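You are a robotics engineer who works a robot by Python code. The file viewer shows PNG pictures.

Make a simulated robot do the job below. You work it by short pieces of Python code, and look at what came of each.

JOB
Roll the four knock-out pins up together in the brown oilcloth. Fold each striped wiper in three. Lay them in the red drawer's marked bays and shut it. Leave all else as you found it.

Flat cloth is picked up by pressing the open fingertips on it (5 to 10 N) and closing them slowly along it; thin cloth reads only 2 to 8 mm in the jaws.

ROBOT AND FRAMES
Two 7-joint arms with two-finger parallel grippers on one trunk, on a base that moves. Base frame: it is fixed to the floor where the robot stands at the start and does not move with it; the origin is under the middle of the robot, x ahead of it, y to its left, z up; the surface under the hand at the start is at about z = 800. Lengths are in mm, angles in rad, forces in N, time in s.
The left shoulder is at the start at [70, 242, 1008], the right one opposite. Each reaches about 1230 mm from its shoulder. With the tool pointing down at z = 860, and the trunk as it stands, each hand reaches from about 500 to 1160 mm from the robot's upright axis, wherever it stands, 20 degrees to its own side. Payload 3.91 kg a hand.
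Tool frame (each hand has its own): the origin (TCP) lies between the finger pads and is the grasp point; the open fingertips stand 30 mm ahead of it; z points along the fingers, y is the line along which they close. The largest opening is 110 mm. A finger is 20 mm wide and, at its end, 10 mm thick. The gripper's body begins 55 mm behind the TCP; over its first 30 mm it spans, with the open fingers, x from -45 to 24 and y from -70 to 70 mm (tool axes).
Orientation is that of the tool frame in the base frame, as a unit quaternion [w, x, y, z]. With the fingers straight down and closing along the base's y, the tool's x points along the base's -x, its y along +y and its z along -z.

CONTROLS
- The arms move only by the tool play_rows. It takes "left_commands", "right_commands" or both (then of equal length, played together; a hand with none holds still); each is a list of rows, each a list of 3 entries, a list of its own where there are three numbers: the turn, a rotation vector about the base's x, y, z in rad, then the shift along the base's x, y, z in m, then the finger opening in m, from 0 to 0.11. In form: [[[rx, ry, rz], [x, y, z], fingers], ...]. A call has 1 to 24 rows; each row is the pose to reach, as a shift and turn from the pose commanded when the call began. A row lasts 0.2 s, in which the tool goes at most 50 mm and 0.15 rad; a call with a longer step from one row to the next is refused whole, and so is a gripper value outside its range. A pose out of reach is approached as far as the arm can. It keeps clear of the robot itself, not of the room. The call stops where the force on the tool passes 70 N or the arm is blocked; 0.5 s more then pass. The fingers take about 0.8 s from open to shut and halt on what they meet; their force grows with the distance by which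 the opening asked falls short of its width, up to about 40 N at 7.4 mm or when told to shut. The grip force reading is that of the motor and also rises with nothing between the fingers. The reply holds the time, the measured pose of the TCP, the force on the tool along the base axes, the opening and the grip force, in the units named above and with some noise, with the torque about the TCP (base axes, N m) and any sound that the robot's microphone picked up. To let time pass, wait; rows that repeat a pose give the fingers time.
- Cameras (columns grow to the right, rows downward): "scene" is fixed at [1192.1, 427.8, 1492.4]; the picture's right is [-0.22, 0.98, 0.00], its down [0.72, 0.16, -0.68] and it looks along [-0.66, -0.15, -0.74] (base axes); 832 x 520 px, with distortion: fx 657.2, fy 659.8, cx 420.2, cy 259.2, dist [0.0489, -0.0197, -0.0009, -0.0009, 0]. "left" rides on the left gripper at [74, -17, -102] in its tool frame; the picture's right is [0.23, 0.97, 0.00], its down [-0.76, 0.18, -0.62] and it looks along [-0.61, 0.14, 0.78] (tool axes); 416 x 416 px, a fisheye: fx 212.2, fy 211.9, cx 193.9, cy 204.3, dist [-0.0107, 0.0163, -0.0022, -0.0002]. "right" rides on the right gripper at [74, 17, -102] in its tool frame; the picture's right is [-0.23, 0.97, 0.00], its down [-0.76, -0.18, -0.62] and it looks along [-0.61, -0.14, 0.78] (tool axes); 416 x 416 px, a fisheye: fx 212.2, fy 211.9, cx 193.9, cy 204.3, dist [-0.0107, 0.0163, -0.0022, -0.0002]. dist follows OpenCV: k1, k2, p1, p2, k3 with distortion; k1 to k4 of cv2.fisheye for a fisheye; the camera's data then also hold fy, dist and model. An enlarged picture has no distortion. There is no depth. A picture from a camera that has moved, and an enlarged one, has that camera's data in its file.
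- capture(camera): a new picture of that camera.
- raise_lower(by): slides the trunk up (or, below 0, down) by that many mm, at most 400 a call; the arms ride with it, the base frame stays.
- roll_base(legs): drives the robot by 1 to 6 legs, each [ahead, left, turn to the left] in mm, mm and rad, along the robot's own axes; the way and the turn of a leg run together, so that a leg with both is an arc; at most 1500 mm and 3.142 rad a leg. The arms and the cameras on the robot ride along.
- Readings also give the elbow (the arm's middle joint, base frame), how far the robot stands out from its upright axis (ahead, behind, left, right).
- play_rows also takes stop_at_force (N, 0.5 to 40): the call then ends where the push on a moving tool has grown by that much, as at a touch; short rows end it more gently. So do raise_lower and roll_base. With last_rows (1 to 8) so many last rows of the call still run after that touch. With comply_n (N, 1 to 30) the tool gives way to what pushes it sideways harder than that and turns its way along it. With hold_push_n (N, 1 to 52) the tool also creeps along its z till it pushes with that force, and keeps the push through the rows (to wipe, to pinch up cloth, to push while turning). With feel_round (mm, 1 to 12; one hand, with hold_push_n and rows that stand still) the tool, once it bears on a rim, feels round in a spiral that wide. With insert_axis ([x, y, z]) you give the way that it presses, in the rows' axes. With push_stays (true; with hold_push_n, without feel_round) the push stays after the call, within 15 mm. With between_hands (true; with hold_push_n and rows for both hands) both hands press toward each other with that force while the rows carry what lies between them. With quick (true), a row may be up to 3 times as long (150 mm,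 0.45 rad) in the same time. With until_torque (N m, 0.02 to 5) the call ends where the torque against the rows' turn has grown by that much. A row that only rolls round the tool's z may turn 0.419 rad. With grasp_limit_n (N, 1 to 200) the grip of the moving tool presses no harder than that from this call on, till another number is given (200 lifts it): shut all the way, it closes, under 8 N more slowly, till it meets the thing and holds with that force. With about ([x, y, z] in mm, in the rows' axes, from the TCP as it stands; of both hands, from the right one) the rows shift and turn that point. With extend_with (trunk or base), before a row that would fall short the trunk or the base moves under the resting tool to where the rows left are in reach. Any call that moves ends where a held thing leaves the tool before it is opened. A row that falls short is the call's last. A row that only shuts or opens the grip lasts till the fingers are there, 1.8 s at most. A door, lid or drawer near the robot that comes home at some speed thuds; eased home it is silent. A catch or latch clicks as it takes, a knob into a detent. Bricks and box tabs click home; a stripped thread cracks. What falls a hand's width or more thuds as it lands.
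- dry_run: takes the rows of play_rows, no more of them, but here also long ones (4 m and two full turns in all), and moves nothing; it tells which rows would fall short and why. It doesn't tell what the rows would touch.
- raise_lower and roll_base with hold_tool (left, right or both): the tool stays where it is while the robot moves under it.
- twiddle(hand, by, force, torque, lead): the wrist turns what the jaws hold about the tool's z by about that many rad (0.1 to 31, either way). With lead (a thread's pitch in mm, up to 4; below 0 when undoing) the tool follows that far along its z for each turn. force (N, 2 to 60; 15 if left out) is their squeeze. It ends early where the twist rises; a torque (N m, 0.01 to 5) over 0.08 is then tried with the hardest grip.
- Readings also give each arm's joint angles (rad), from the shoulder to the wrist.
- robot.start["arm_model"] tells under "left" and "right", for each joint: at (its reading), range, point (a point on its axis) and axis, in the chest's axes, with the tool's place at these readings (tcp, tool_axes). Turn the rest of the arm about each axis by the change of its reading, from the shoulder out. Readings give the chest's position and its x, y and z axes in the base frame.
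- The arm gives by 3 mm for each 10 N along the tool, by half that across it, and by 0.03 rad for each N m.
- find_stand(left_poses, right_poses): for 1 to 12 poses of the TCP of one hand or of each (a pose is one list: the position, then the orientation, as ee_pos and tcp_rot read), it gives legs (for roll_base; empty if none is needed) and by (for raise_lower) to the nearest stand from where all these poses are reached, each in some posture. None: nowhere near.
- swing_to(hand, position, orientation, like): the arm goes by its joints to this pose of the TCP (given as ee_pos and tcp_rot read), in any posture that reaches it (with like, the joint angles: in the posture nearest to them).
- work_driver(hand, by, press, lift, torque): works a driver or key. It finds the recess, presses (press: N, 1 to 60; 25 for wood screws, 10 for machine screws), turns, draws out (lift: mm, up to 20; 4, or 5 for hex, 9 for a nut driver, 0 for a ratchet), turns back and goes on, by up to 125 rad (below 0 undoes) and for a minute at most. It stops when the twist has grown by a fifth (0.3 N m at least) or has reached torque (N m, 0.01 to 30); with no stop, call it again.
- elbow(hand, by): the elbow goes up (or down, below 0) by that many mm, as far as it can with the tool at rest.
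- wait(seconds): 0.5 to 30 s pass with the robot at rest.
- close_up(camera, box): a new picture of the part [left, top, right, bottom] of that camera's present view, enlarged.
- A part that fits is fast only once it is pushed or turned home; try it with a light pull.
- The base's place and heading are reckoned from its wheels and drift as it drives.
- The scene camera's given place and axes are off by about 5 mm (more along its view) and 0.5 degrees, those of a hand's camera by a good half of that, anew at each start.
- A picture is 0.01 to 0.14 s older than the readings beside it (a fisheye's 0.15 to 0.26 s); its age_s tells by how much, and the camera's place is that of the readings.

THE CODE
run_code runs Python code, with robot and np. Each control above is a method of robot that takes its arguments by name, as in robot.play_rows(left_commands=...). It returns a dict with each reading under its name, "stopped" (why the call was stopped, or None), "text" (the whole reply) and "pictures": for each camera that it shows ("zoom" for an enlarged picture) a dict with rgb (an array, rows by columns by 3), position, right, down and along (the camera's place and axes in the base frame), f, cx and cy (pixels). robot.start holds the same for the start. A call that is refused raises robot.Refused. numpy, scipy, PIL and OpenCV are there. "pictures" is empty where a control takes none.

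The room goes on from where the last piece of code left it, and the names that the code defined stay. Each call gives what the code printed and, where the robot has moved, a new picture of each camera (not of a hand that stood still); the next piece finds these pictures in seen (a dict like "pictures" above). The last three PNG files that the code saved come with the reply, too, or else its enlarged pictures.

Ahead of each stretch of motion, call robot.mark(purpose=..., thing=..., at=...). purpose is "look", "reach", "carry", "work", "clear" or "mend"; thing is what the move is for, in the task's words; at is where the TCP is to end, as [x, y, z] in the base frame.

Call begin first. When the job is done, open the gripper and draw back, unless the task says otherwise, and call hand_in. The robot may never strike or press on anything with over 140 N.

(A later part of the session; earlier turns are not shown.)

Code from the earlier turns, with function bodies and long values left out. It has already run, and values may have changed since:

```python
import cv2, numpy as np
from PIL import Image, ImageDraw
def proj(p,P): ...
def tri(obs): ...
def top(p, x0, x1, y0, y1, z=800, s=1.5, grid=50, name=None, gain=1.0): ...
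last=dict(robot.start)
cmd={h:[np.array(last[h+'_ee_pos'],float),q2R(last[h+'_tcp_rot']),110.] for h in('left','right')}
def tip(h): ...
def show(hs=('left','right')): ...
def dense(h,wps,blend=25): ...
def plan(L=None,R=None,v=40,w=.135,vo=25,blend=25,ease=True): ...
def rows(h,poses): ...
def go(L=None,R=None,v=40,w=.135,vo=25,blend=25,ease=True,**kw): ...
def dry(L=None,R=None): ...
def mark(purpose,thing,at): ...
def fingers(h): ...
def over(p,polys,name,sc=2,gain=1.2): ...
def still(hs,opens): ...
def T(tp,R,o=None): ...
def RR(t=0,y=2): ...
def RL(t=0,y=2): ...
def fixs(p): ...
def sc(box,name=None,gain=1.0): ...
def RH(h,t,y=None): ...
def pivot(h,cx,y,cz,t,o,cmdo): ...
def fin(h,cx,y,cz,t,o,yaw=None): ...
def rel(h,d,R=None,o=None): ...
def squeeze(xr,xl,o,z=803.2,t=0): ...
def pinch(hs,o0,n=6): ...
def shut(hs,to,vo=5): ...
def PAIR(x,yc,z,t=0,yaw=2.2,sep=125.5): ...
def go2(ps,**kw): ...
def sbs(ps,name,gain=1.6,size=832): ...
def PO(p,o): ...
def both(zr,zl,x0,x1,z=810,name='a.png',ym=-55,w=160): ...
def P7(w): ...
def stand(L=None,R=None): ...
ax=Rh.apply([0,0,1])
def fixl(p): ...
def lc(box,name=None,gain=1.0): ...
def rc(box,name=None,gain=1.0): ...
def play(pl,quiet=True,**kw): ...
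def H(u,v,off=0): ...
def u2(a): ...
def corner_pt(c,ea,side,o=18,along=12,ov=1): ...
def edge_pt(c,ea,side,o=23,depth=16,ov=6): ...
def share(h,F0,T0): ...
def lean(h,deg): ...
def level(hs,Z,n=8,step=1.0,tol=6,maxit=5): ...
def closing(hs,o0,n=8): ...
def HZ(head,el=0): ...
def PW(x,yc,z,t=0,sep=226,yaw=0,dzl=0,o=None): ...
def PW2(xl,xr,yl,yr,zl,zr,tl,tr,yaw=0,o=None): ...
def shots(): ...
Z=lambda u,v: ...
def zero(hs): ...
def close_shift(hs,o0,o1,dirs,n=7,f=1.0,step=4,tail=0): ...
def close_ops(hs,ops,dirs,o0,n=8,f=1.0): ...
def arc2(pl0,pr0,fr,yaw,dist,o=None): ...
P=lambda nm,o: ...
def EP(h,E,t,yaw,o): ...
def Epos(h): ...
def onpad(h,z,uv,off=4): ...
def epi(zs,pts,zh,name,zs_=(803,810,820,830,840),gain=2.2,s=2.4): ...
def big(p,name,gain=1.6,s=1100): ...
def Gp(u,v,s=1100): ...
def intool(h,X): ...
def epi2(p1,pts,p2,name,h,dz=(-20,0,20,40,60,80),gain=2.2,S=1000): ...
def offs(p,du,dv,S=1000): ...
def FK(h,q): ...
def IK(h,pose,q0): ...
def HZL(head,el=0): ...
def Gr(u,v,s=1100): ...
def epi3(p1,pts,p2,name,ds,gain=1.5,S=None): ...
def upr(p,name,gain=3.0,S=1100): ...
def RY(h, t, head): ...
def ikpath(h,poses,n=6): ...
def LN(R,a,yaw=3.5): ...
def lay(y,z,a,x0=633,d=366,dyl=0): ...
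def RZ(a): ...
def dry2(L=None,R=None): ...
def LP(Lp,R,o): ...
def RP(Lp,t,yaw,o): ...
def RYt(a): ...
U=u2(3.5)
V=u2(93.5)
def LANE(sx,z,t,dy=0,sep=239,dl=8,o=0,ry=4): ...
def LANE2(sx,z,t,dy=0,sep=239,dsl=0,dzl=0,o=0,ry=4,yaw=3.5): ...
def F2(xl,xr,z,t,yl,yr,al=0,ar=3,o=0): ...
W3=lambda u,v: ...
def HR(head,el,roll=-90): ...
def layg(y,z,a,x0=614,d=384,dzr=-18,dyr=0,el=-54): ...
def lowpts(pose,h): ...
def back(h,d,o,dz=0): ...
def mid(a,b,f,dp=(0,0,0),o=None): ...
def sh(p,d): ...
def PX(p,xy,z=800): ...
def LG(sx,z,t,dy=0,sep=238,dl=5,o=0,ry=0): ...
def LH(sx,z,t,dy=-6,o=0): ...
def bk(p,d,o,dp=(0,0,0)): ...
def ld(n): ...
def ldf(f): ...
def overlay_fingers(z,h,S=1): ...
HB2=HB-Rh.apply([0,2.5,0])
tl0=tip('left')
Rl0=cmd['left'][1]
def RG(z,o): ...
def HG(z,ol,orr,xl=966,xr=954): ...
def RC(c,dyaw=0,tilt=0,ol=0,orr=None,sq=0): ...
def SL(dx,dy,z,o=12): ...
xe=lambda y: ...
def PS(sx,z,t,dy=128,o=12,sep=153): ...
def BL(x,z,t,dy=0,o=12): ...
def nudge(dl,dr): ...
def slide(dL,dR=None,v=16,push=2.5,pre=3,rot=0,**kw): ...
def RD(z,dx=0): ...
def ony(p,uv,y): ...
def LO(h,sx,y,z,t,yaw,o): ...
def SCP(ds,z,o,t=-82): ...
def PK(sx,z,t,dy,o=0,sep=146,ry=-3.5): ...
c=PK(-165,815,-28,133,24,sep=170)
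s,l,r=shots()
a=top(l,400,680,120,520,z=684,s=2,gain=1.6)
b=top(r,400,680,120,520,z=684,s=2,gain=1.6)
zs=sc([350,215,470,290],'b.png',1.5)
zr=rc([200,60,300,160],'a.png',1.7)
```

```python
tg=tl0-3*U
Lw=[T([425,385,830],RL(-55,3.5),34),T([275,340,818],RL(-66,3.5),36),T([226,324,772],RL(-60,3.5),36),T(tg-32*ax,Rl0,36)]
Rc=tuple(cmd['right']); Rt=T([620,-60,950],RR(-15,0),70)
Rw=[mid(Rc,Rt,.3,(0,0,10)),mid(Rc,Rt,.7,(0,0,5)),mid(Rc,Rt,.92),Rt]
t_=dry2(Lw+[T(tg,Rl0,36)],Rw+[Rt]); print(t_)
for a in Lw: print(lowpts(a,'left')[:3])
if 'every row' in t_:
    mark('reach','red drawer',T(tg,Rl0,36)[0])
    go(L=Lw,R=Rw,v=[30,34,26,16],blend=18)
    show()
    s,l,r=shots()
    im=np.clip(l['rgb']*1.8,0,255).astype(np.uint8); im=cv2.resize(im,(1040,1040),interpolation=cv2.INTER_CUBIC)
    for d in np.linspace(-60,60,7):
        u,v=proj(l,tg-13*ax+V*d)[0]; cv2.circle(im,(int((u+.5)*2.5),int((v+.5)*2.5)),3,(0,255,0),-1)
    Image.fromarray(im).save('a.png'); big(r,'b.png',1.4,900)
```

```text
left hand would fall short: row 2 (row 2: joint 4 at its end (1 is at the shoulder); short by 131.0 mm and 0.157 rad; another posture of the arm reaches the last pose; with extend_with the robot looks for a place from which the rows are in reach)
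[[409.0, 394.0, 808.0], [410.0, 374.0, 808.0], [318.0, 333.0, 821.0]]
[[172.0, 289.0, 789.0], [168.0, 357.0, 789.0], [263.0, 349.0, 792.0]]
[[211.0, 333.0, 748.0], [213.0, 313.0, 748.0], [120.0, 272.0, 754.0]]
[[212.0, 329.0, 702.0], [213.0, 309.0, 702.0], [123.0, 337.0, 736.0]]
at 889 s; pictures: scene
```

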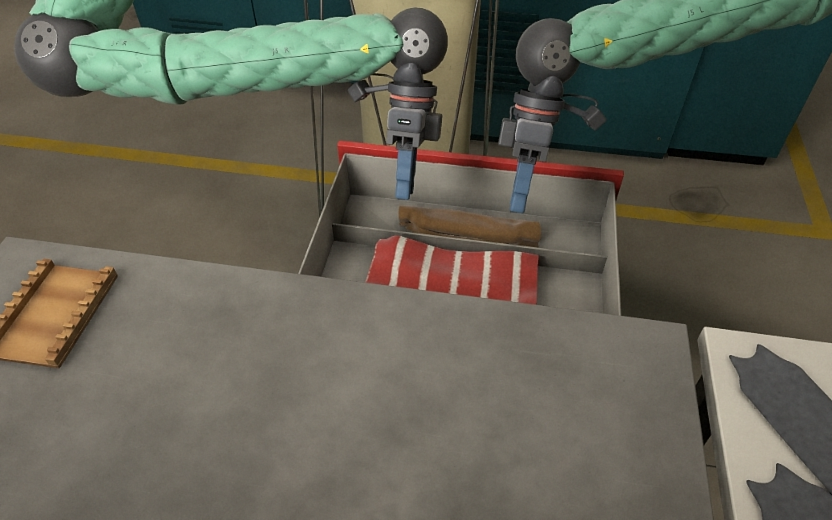

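```python
Lw=[T([450,375,820],RL(-60,3.5),32),T([350,335,812],RL(-70,3.5),34),T([262,322,804],RL(-70,3.5),34),T([224,322,762],RL(-60,3.5),36),T(tg-32*ax,Rl0,36)]
Rw=[mid(Rc,Rt,.35,(0,0,10)),mid(Rc,Rt,.65,(0,0,5)),mid(Rc,Rt,.85),mid(Rc,Rt,.96),Rt]
t_=dry2(Lw+[T(tg,Rl0,36)],Rw+[Rt]); print(t_)
for a in Lw: print(lowpts(a,'left')[:3])
if 'every row' in t_:
    mark('reach','red drawer',T(tg,Rl0,36)[0])
    go(L=Lw,R=Rw,v=[30,32,30,22,16],blend=12)
    show()
    s,l,r=shots()
    im=np.clip(l['rgb']*1.8,0,255).astype(np.uint8); im=cv2.resize(im,(1040,1040),interpolation=cv2.INTER_CUBIC)
    for d in np.linspace(-60,60,7):
        u,v=proj(l,tg-13*ax+V*d)[0]; cv2.circle(im,(int((u+.5)*2.5),int((v+.5)*2.5)),3,(0,255,0),-1)
    Image.fromarray(im).save('a.png'); big(r,'b.png',1.4,900)
```

```text
every row is in reach
[[436.0, 384.0, 797.0], [438.0, 364.0, 797.0], [344.0, 323.0, 802.0]]
[[249.0, 284.0, 775.0], [245.0, 353.0, 775.0], [217.0, 351.0, 786.0]]
[[161.0, 271.0, 767.0], [157.0, 340.0, 767.0], [129.0, 338.0, 778.0]]
[[209.0, 331.0, 738.0], [211.0, 311.0, 738.0], [118.0, 270.0, 744.0]]
[[212.0, 329.0, 702.0], [213.0, 309.0, 702.0], [123.0, 337.0, 736.0]]
left tcp [213.7 319.1 743.3] tip [233.8 320.2 721. ] F [0.5, 0.6, 0.6] open 34.8 gf 0.1 q [-0.02  1.05 -1.45  2.45 -0.66 -1.44  0.11] err [ 0.9 -0.   0.1]
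right tcp [612.1 -60.1 978. ] tip [619.6 -60.2 949. ] F [-0.2, -0.6, -0.3] open 68.1 gf 0.0 q [ 1.1   0.87 -1.34  2.2   1.01 -1.57 -0.3 ] err [-0.1 -0.1 -1. ]
at 894 s; pictures: scene, right, left, a.png, b.png
```

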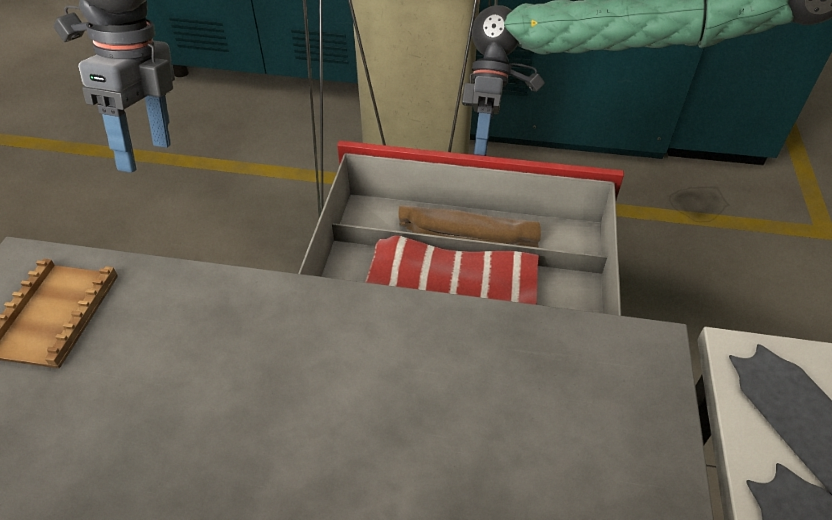

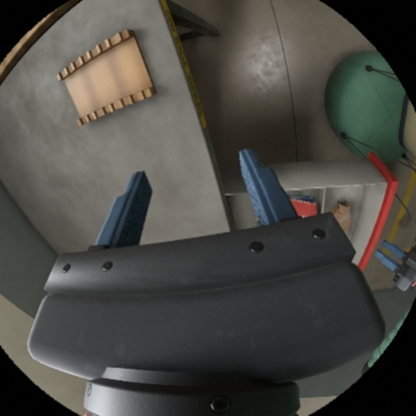

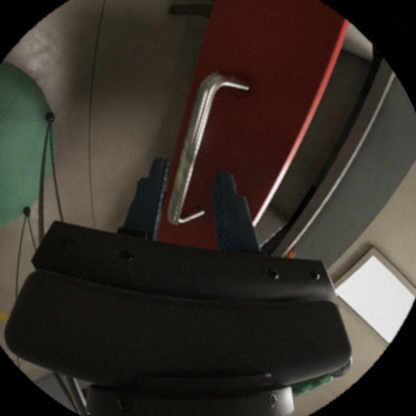

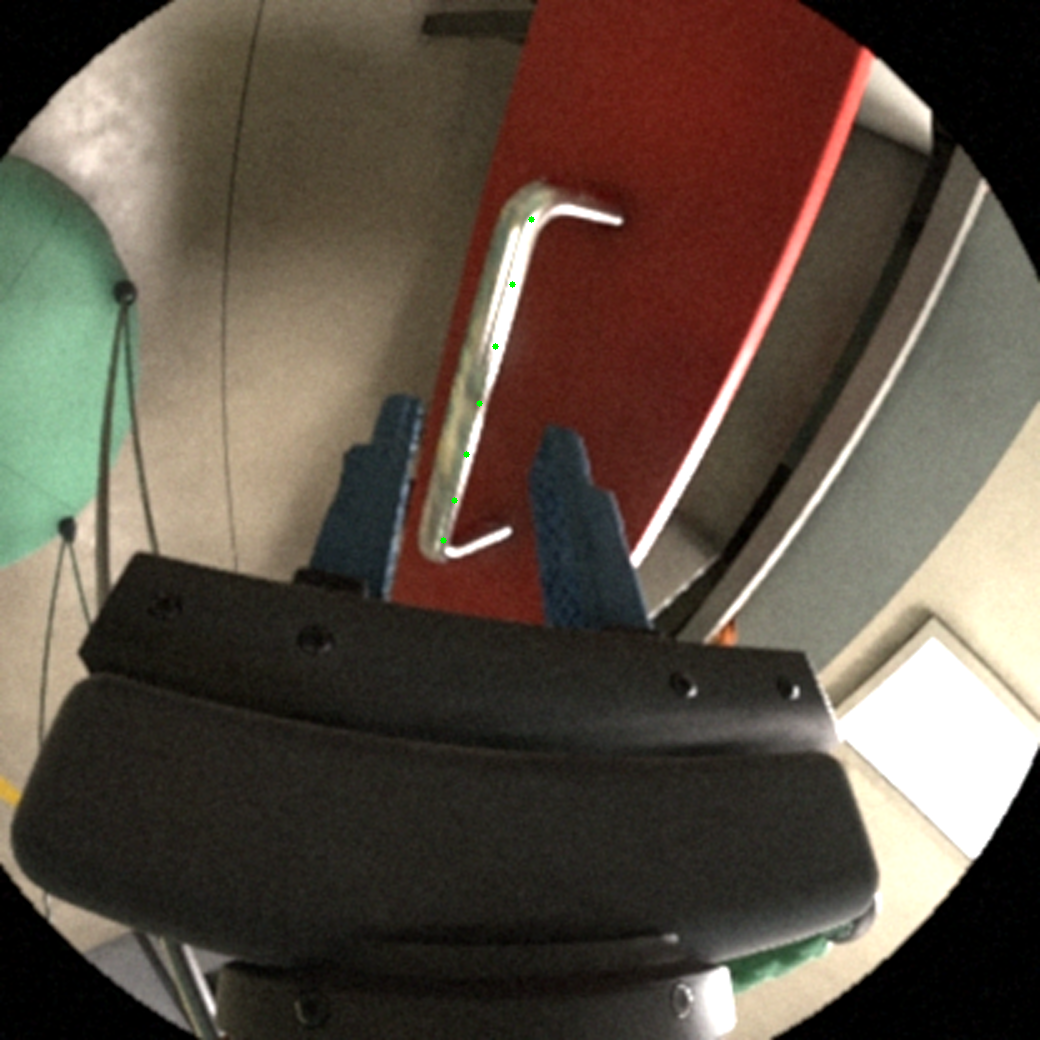

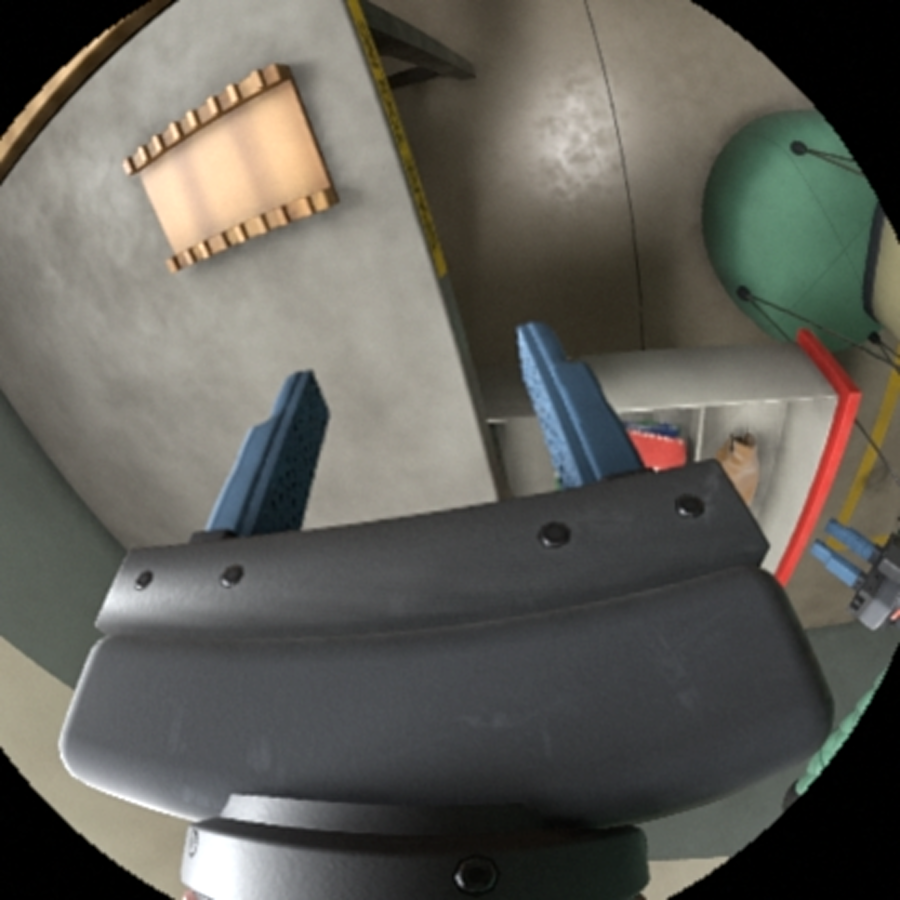

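```python
import inspect
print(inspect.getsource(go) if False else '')
print('tipL',tip('left') if 'left' in str(cmd.keys()) else cmd.keys())
print('cmd',cmd)
print('tg',tg,'HB2',HB2,'ax',ax,'U',U,'V',V)
print(Rl0)
s,l,r=shots()
from PIL import Image
Image.fromarray(s['rgb']).save('s.png')
Image.fromarray(l['rgb']).resize((832,832),Image.LANCZOS).save('l.png')
```

```text
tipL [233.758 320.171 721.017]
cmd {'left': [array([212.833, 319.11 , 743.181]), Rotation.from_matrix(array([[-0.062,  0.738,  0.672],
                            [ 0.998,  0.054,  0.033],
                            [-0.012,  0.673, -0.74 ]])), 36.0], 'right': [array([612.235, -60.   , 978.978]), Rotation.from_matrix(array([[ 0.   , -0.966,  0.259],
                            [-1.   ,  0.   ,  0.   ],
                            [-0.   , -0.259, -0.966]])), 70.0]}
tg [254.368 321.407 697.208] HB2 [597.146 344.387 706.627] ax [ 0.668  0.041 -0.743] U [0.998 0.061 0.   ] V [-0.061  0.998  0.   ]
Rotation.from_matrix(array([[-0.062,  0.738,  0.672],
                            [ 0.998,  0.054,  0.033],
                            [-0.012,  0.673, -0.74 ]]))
at 894 s; pictures: s.png, l.png
```

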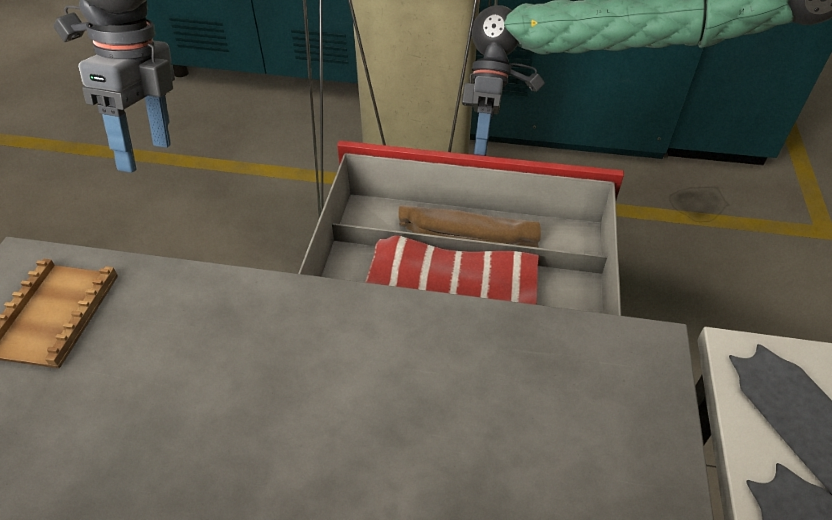

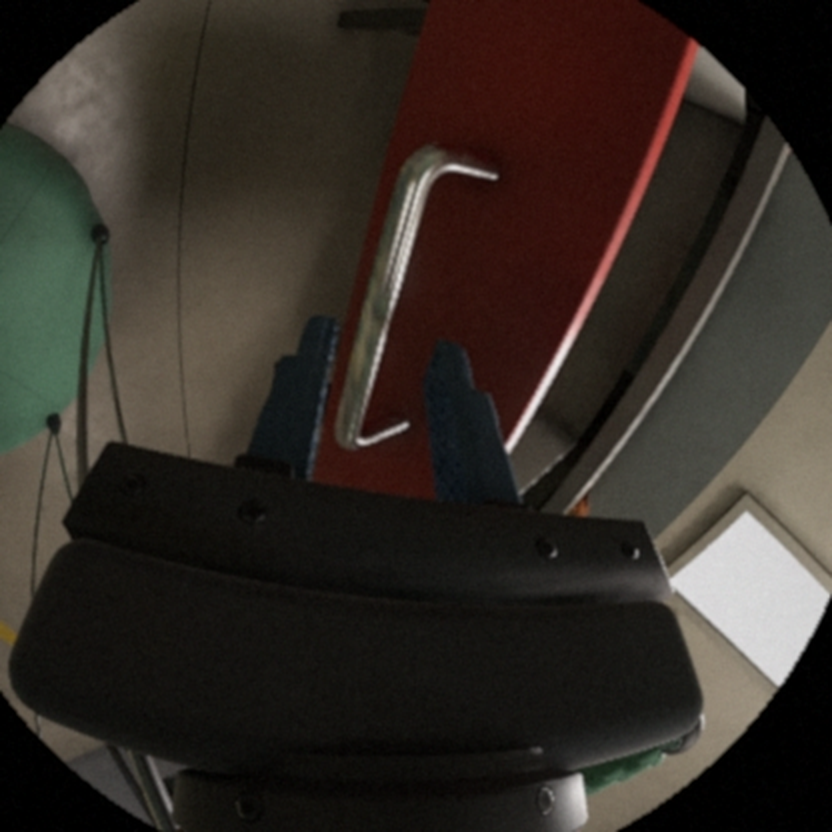

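```python
ty=Rl0.as_matrix()[:,1]
tg2=tg-1.5*ty
home=HB2+13*ax-1.5*ty
print(tg2,home,(home-tg2)@U,(home-tg2)@V)
try:
    print(dry2([T(tg2,Rl0,36),T(tg2+0.5*(home-tg2),Rl0,36),T(home,Rl0,36)],None))
except Exception as e:
    print('err',e)
print(last['text'])
```

```text
[253.261 321.326 696.199] [604.721 344.837 695.957] 352.23957810212295 2.0109035026442563
every row is in reach
clock: 893.7
left_ee_pos: [213.7, 319.1, 743.3]
left_tcp_rot: [0.249, 0.636, 0.683, 0.258]
left_ft_force: [0.5, 0.6, 0.6]
left_ft_torque: [-0.01, 0.09, -0.02]
left_opening: 34.8
left_gripper_force: 0.1
left_joint angles: [-0.021, 1.047, -1.45, 2.454, -0.661, -1.438, 0.112]
left_elbow: [43.0, 797.0, 1002.0]
right_ee_pos: [612.1, -60.1, 978.0]
right_tcp_rot: [-0.088, 0.703, -0.7, 0.091]
right_ft_force: [-0.2, -0.6, -0.3]
right_ft_torque: [0.07, -0.03, 0.03]
right_opening: 68.1
right_gripper_force: 0.0
right_joint angles: [1.103, 0.873, -1.337, 2.204, 1.007, -1.569, -0.297]
right_elbow: [385.0, -529.0, 1143.0]
left joints allow a turn about the tool's z of: [3.665, -4.538]
right joints allow a turn about the tool's z of: [3.665, -2.793]
trunk travel left (down, up): [-750.0, 190.0]
robot x, y, heading: [-23.0, 108.0, 0.0]
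stands out: [690.0, 270.0, 770.0, 720.0]
chest position: [-18.1, 105.2, 1304.0]
chest axes: [[1.0, 0.0012, -0.0052], [-0.0012, 1.0, -0.0005], [0.0052, 0.0005, 1.0]]
stops so far: 1, the hardest at 140 N
at 894 s; pictures: scene
```

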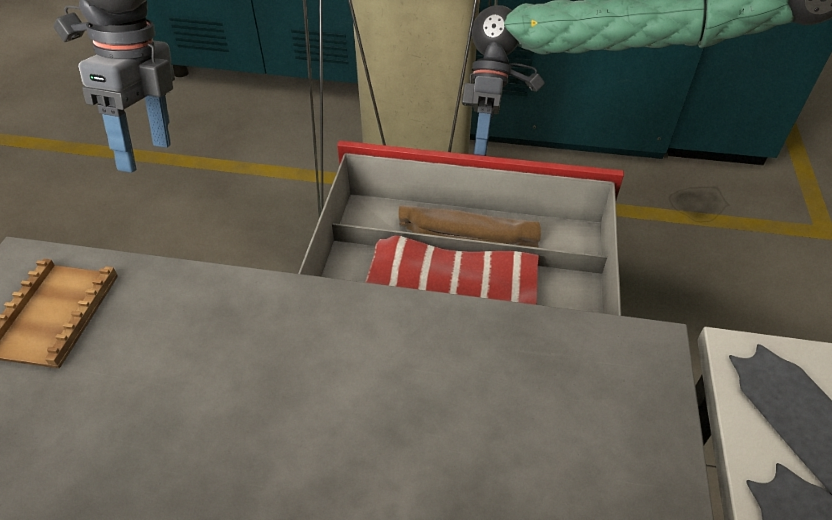

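```python
mark('reach','red drawer',tg2)
r=go(L=[T(tg2,Rl0,36)],v=16)
show(('left',))
r=go(L=[T(tg2,Rl0,0)],vo=40,ease=False,grasp_limit_n=40)
show(('left',))
print(last['text'][:600])
```

```text
left tcp [234.2 320.3 717.6] tip [254.3 321.4 695.3] F [0.4, 0.1, 0.4] open 34.8 gf 0.1 q [ 0.02  1.03 -1.45  2.4  -0.62 -1.4   0.13] err [ 1.1 -0.  -0.8]
left tcp [233.8 320.3 717.5] tip [253.8 321.4 695.2] F [-0.5, 0.0, 0.2] open 11.8 gf 40.1 q [ 0.02  1.03 -1.45  2.4  -0.62 -1.4   0.13] err [ 0.7 -0.  -0.9]
clock: 895.5
left_ee_pos: [233.8, 320.3, 717.5]
left_tcp_rot: [0.248, 0.636, 0.683, 0.257]
left_ft_force: [-0.5, 0.0, 0.2]
left_mean force: [-0.1, 0.06, 0.3]
left_ft_torque: [0.03, 0.09, 0.01]
left_opening: 11.8
left_gripper_force: 40.1
left_joint angles: [0.017, 1.033, -1.447, 2.396, -0.623, -1.398, 0.127]
left_elbow: [54.0, 793.0, 996.0]
right_ee_pos: [612.1, -60.1, 977.9]
right_tcp_rot: [-0.088, 0.703, -0.7, 0.091]
right_ft_force: [-0.3, -0.6, -0.3]
right_mean force: [-0.28, -0.62, -0.27]
right_ft_torque: [0.08, -0.05, 0.03]
right_opening: 68.1
right_gripper_force: 0.1
right_joint angles: [
at 896 s; pictures: scene, left
```

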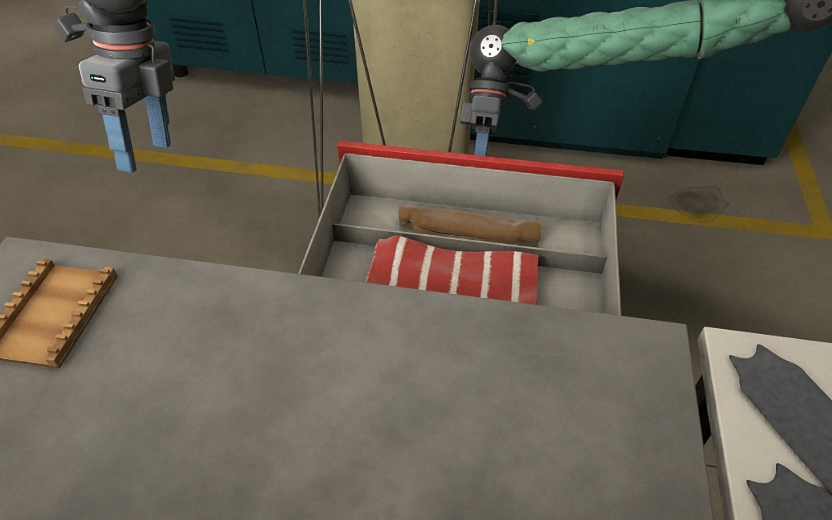

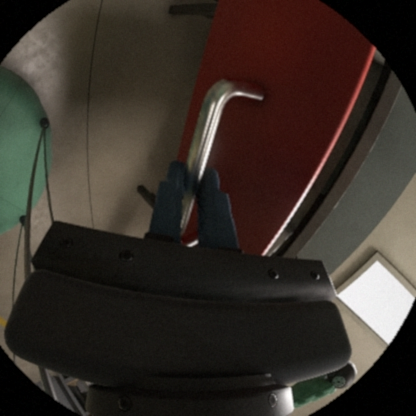

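```python
mark('work','red drawer',home)
dd=(home-tg2)/np.linalg.norm(home-tg2)
r=go(L=[T(tg2+25*dd,Rl0,0),T(home-55*dd,Rl0,0),T(home-15*dd,Rl0,0)],v=[10,20,9],comply_n=8)
show(('left',))
print(r['stopped'] if isinstance(r,dict) else r)
print([l for l in last['text'].split('\n') if 'sound' in l.lower() or 'hear' in l.lower() or 'thud' in l.lower() or 'left_ft' in l or 'stop' in l])
```

```text
left tcp [569.9 342.8 717.5] tip [589.7 343.8 695. ] F [-2.5, 1.5, 0.7] open 11.8 gf 40.1 q [ 0.4   0.92 -1.18  2.08 -0.01 -1.15 -0.17] err [0. 0. 0.]
None
['left_ft_force: [-2.5, 1.5, 0.7]', 'left_ft_torque: [0.15, 0.2, 0.11]', 'stops so far: 1, the hardest at 140 N']
at 900 s; pictures: scene, left
```

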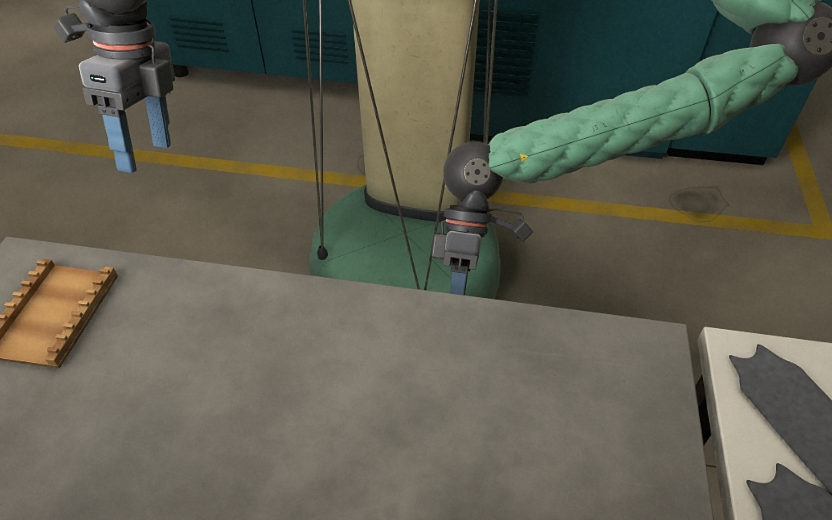

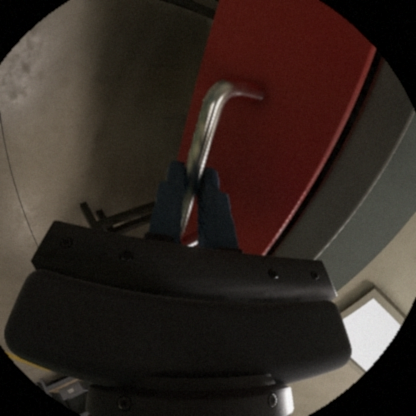

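```python
p0=tip('left').copy()
Rc=cmd['left'][1]
r=go(L=[T(p0+21*U,Rc,0)],v=2.6,ease=False,stop_at_force=7)
show(('left',))
print(r['stopped'] if isinstance(r,dict) else r)
print((tip('left')-p0)@U)
print(last['text'][:900])
```

```text
>> heard: thud
stopped: stopped in row 9 (left hand): the force on the tool changed by as much as was asked; the commanded pose now lies on the row's line, as far along as the tool got
left tcp [586.7 343.8 717.5] tip [606.5 344.8 695. ] F [-1.7, 1.5, 1.0] open 11.8 gf 39.6 q [ 0.42  0.91 -1.17  2.06  0.01 -1.14 -0.19] err [0. 0. 0.]
STOPPED stopped in row 9 (left hand): the force on the tool changed by as much as was asked; the commanded pose now lies on the row's line, as far along as the tool got
stopped in row 9 (left hand): the force on the tool changed by as much as was asked; the commanded pose now lies on the row's line, as far along as the tool got
16.818223370022466
clock: 902.8
left_ee_pos: [586.7, 343.8, 717.5]
left_tcp_rot: [0.246, 0.638, 0.685, 0.254]
left_ft_force: [-1.7, 1.5, 1.0]
left_ft_torque: [-0.23, 0.21, -0.25]
left_opening: 11.8
left_gripper_force: 39.6
left_joint angles: [0.421, 0.911, -1.168, 2.056, 0.009, -1.141, -0.19]
left_elbow: [204.0, 754.0, 983.0]
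right_ee_pos: [612.5, -60.1, 977.5]
right_tcp_rot: [-0.088, 0.703, -0.7, 0.091]
right_ft_force: [-0.2, -0.7, -0.1]
right_ft_torque: [0.08, -0.02, 0.04]
right_opening: 68.1
right_gripper_force: 0.0
right_joint angles: [1.103, 0.874, -1.337, 2.208, 1.005, -1.569, -0.293]
right_elbow: [384.0, -529.0, 1143.0]
left joints allow a turn about the tool's z of: [3.665, -3.665]
trunk travel left (down, up): [-750.0, 190.0]
robot x, y, heading: [-23.0, 108.0, 0.0]
stands out: [690.0, 270.0, 740.0, 720.0]
chest position: [-15.4, 105.0, 1304.1]
chest axes: [[1.0, 0.0011, -0.0072], [-0.0011, 1.0, -
at 903 s; pictures: scene, left
```

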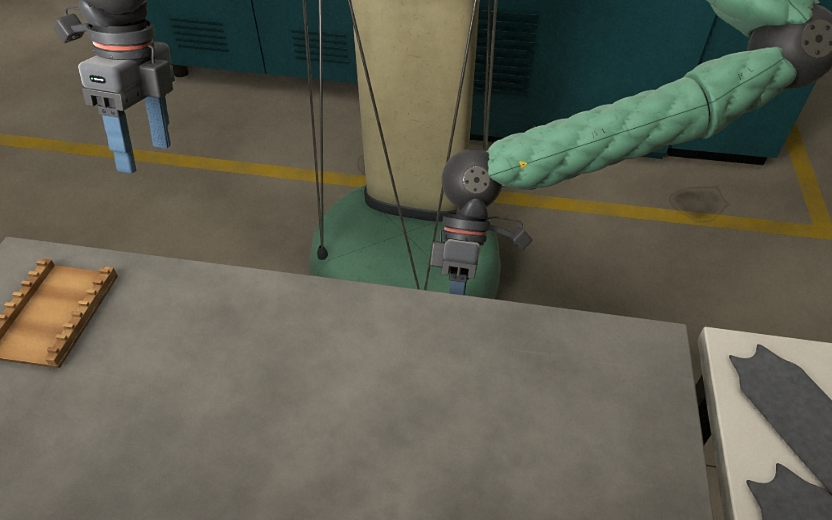

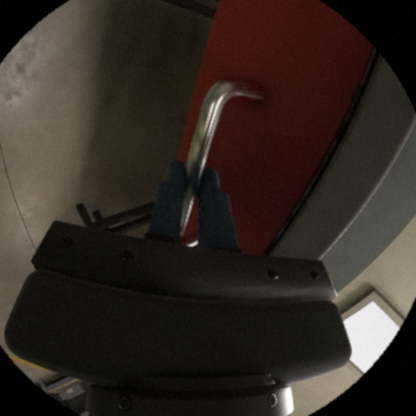

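```python
print(last['text'][-500:])
z=robot.close_up(camera='left',box=[200,0,416,280])
im=z['pictures']['zoom']['rgb'].astype(float)
im=np.clip(255*(im/255)**0.6,0,255).astype(np.uint8)
Image.fromarray(im).save('lz.png')
c=robot.capture(camera='right')
im=c['pictures']['right']['rgb'].astype(float)
im=np.clip(255*(im/255)**0.7,0,255).astype(np.uint8)
Image.fromarray(im).resize((832,832),Image.LANCZOS).save('r.png')
```

```text
bout the tool's z of: [3.665, -3.665]
trunk travel left (down, up): [-750.0, 190.0]
robot x, y, heading: [-23.0, 108.0, 0.0]
stands out: [690.0, 270.0, 740.0, 720.0]
chest position: [-15.4, 105.0, 1304.1]
chest axes: [[1.0, 0.0011, -0.0072], [-0.0011, 1.0, -0.0003], [0.0072, 0.0003, 1.0]]
heard: thud
stops so far: 1, the hardest at 140 N
stopped in row 9 (left hand): the force on the tool changed by as much as was asked; the commanded pose now lies on the row's line, as far along as the tool got
at 903 s; pictures: lz.png, r.png
```

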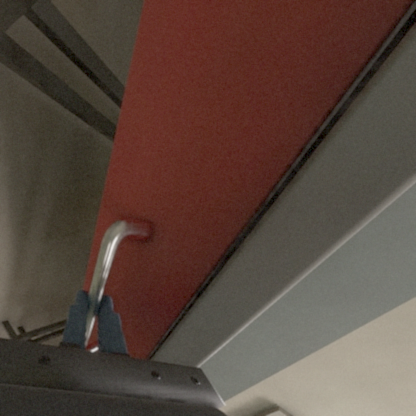

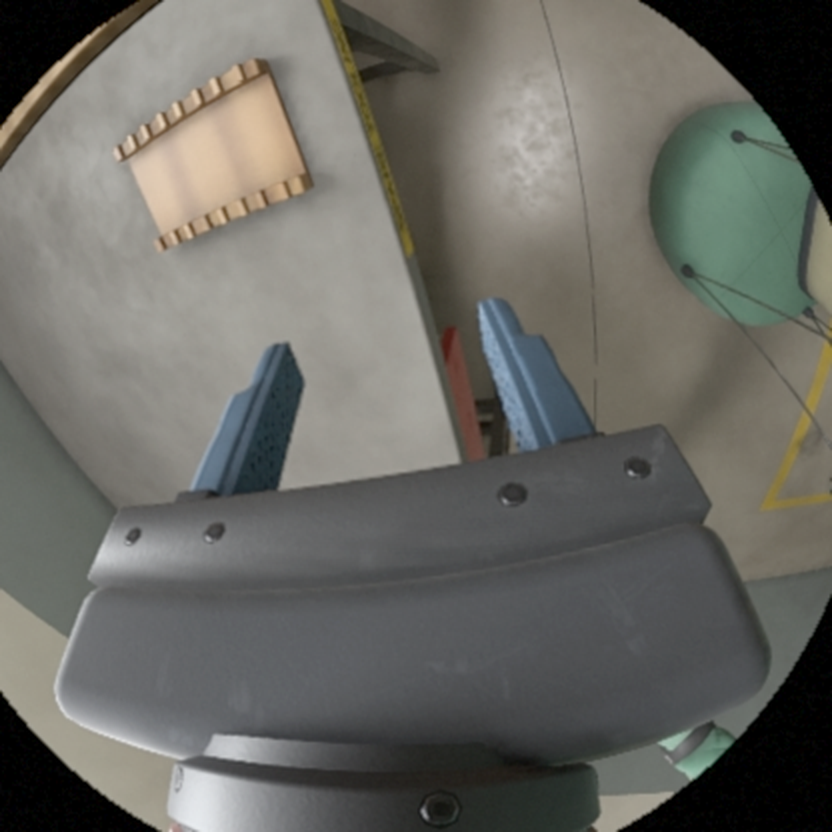

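```python
p0=tip('left').copy(); Rc=cmd['left'][1]
end=np.array([520.,340.,850.])
mark('clear','red drawer',end)
r=go(L=[T(p0,Rc,32)],vo=40,ease=False,grasp_limit_n=200)
show(('left',))
r=go(L=[T(p0-45*ax,Rc,32),T(np.array([548.,342.,790.]),Rc,50),T(end,Rc,70)],v=[15,28,30])
show()
print([l for l in last['text'].split('\n') if 'heard' in l or 'stop' in l])
```

```text
left tcp [587.  343.2 717.9] tip [607.  344.3 695.5] F [0.7, 0.9, 0.4] open 31.8 gf 0.1 q [ 0.42  0.91 -1.17  2.06 -0.   -1.14 -0.19] err [ 0.3 -0.6  0.4]
left tcp [500.9 338.5 873. ] tip [520.8 339.4 850.6] F [0.4, 0.4, 0.7] open 70.3 gf 0.1 q [ 0.44  1.04 -1.12  2.44  0.1  -1.4  -0.18] err [ 0.7 -0.5  0.5]
right tcp [612.4 -59.9 977.6] tip [619.9 -60.  948.6] F [-0.2, -0.8, -0.2] open 68.1 gf 0.0 q [ 1.1   0.87 -1.34  2.21  1.   -1.57 -0.3 ] err [ 0.2  0.1 -1.4]
['stops so far: 1, the hardest at 140 N']
at 906 s; pictures: scene, left
```

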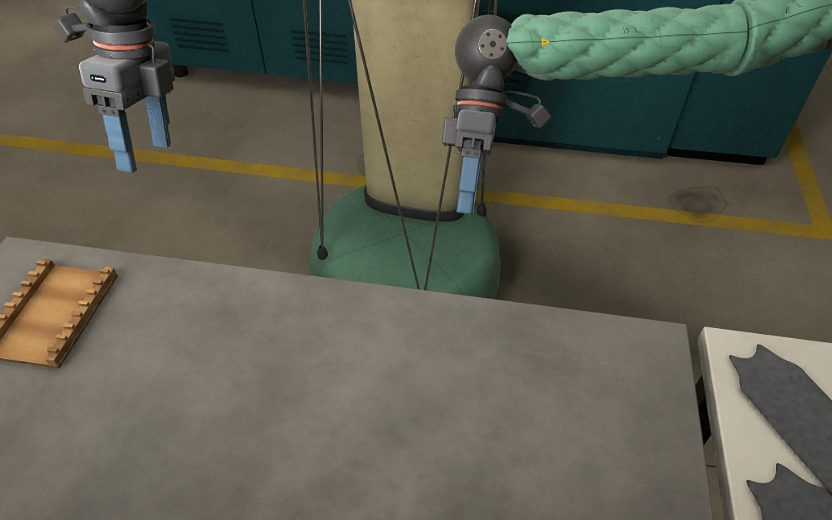

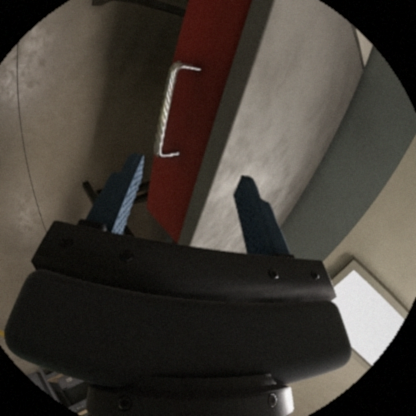

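```python
s,l,r=shots()
s0=robot.start['pictures']['scene']['rgb']
Image.fromarray(np.vstack([s0,s['rgb']])).save('cmp.png')
import cv2
im=cv2.resize(np.clip(255*(l['rgb']/255.)**0.7,0,255).astype(np.uint8),(1248,1248),interpolation=cv2.INTER_CUBIC)
def fish(p,P):
    d=np.array(P)-np.array(p['position'])
    x,y,z=d@np.array(p['right']),d@np.array(p['down']),d@np.array(p['along'])
    rr=np.hypot(x,y); th=np.arctan2(rr,z); k=[-0.0107,0.0163,-0.0022,-0.0002]
    td=th*(1+k[0]*th**2+k[1]*th**4+k[2]*th**6+k[3]*th**8)
    return 193.9+212.2*td*x/rr,204.3+211.9*td*y/rr
for t in (-50,-25,0,25,50):
    u,v=fish(l,HB2+t*V)
    cv2.circle(im,(int((u+.5)*3),int((v+.5)*3)),3,(0,255,0),-1)
Image.fromarray(im[:800,300:1100]).save('lchk.png')
```

```text
at 906 s; pictures: cmp.png, lchk.png
```

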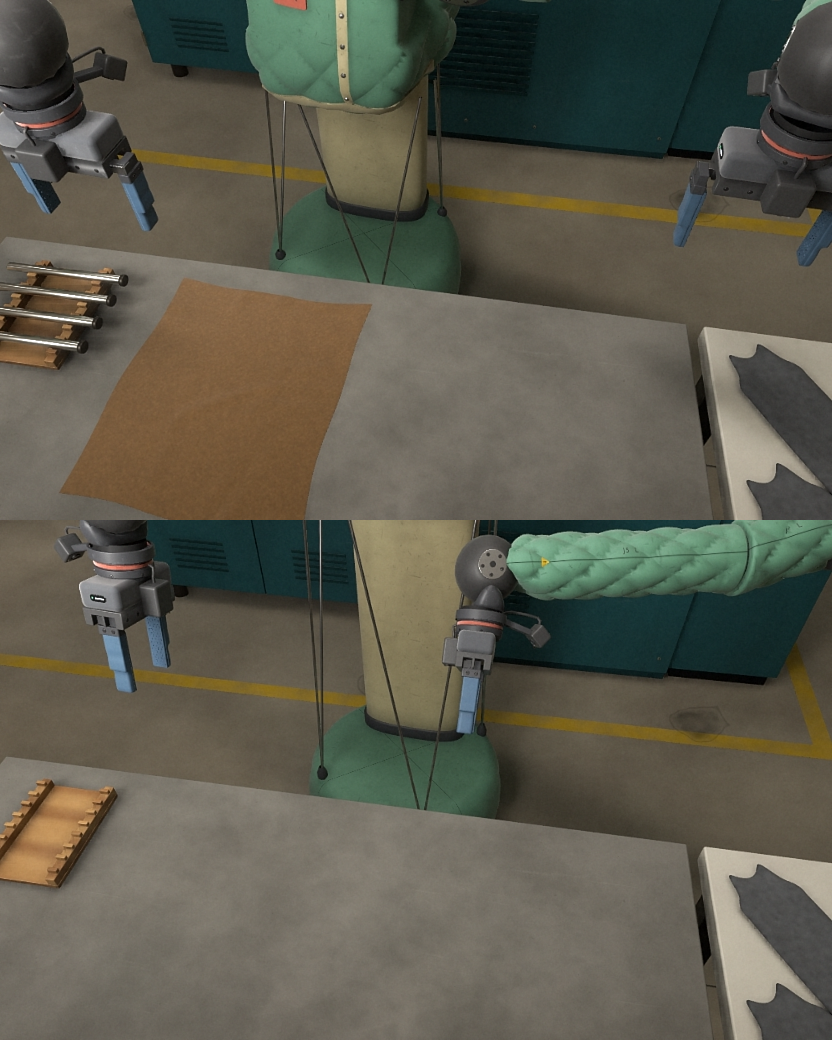

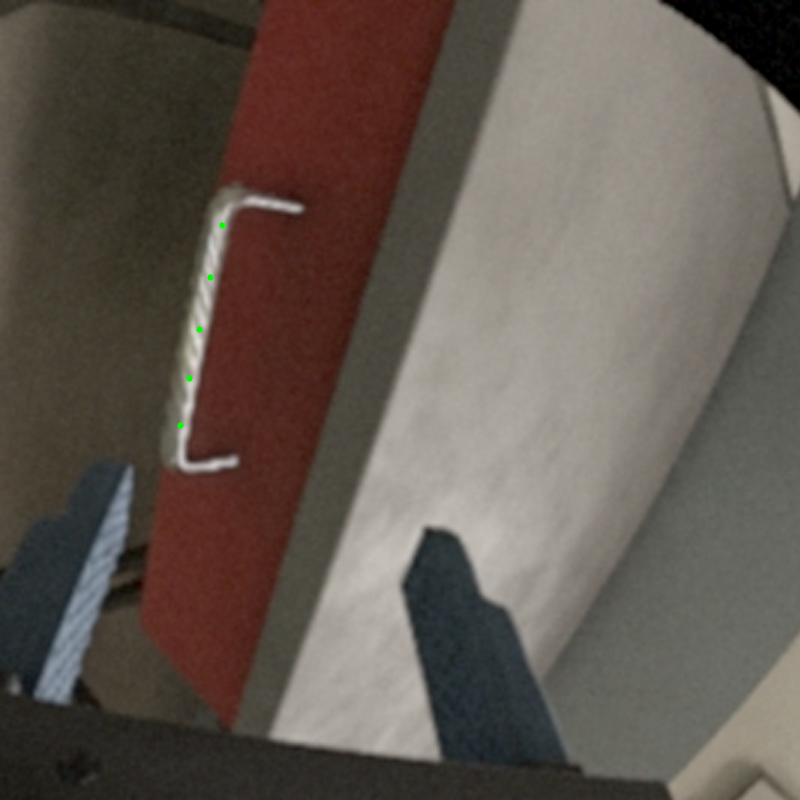

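```python
P=robot.start['pictures']
def g(a): return cv2.resize(np.clip(255*(a/255.)**0.75,0,255).astype(np.uint8),(700,700),interpolation=cv2.INTER_CUBIC)
Image.fromarray(np.vstack([np.hstack([g(P['left']['rgb']),g(P['right']['rgb'])]),np.hstack([g(l['rgb']),g(r['rgb'])])])).save('hands.png')
```

```text
at 906 s; pictures: hands.png
```

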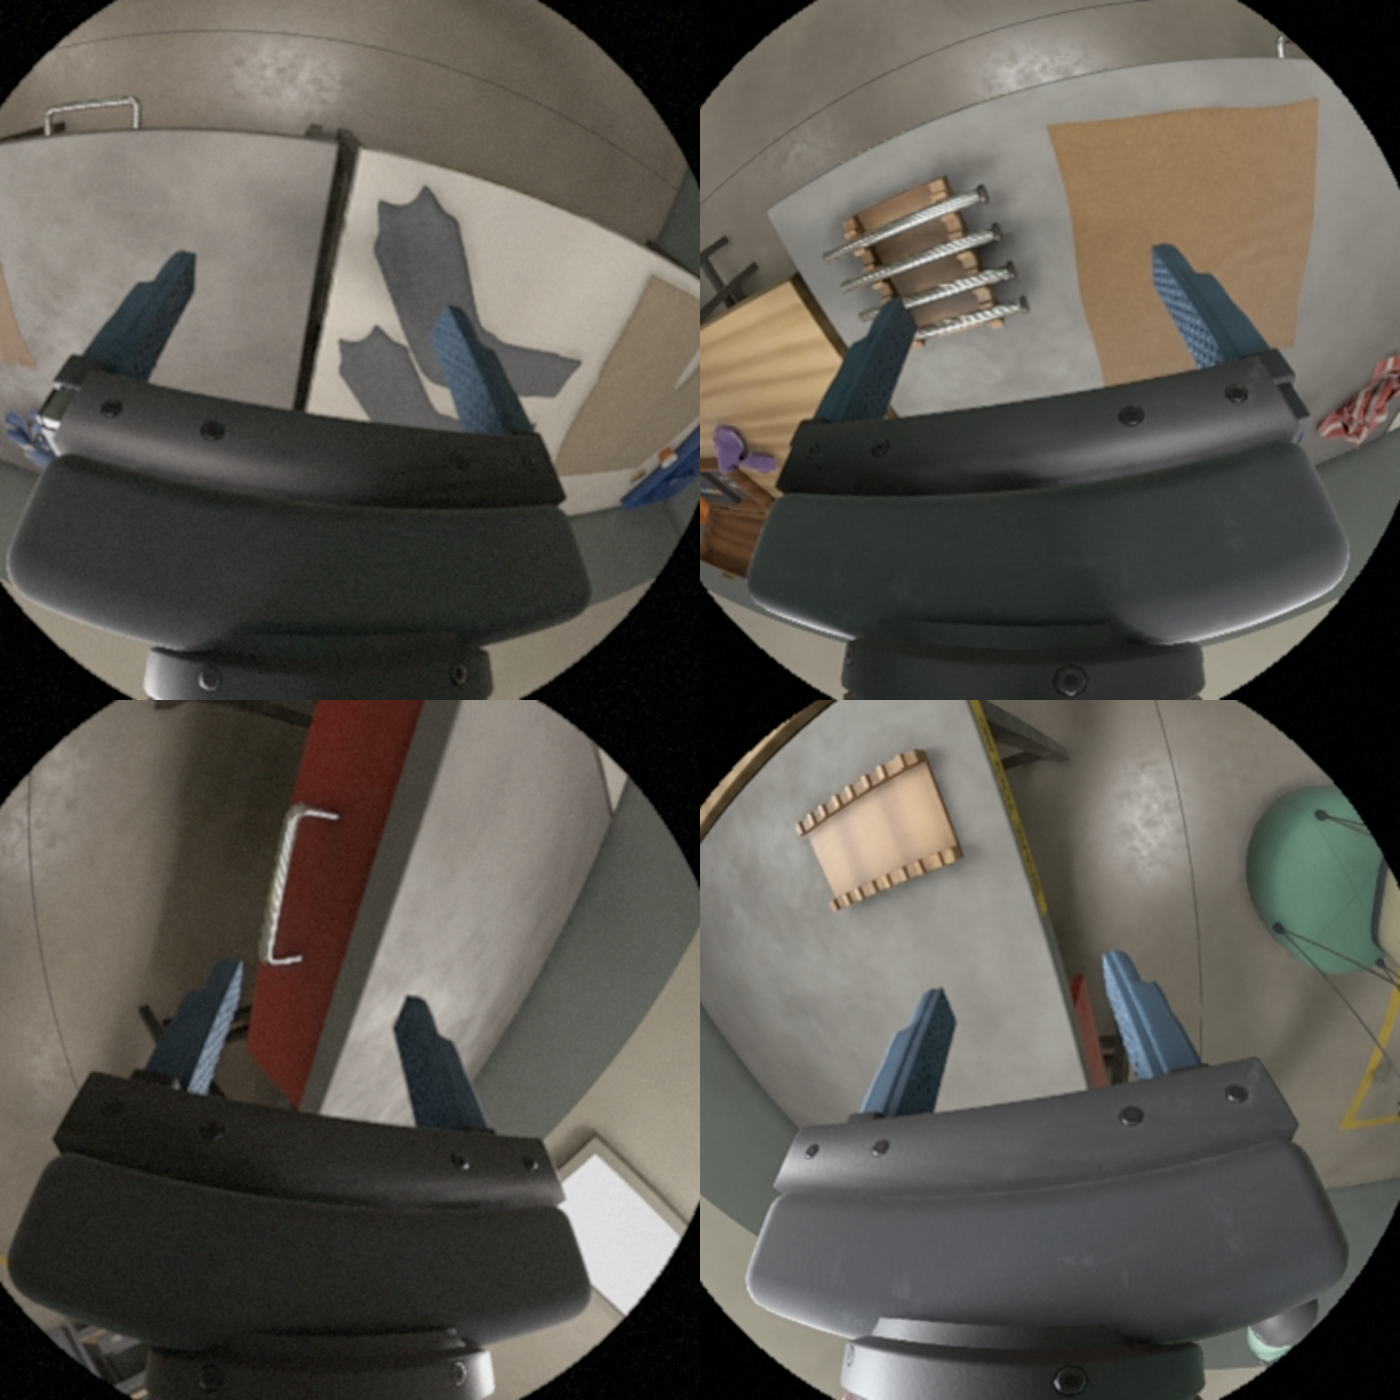

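Request:
hand_in()

```text
Handed in.
```

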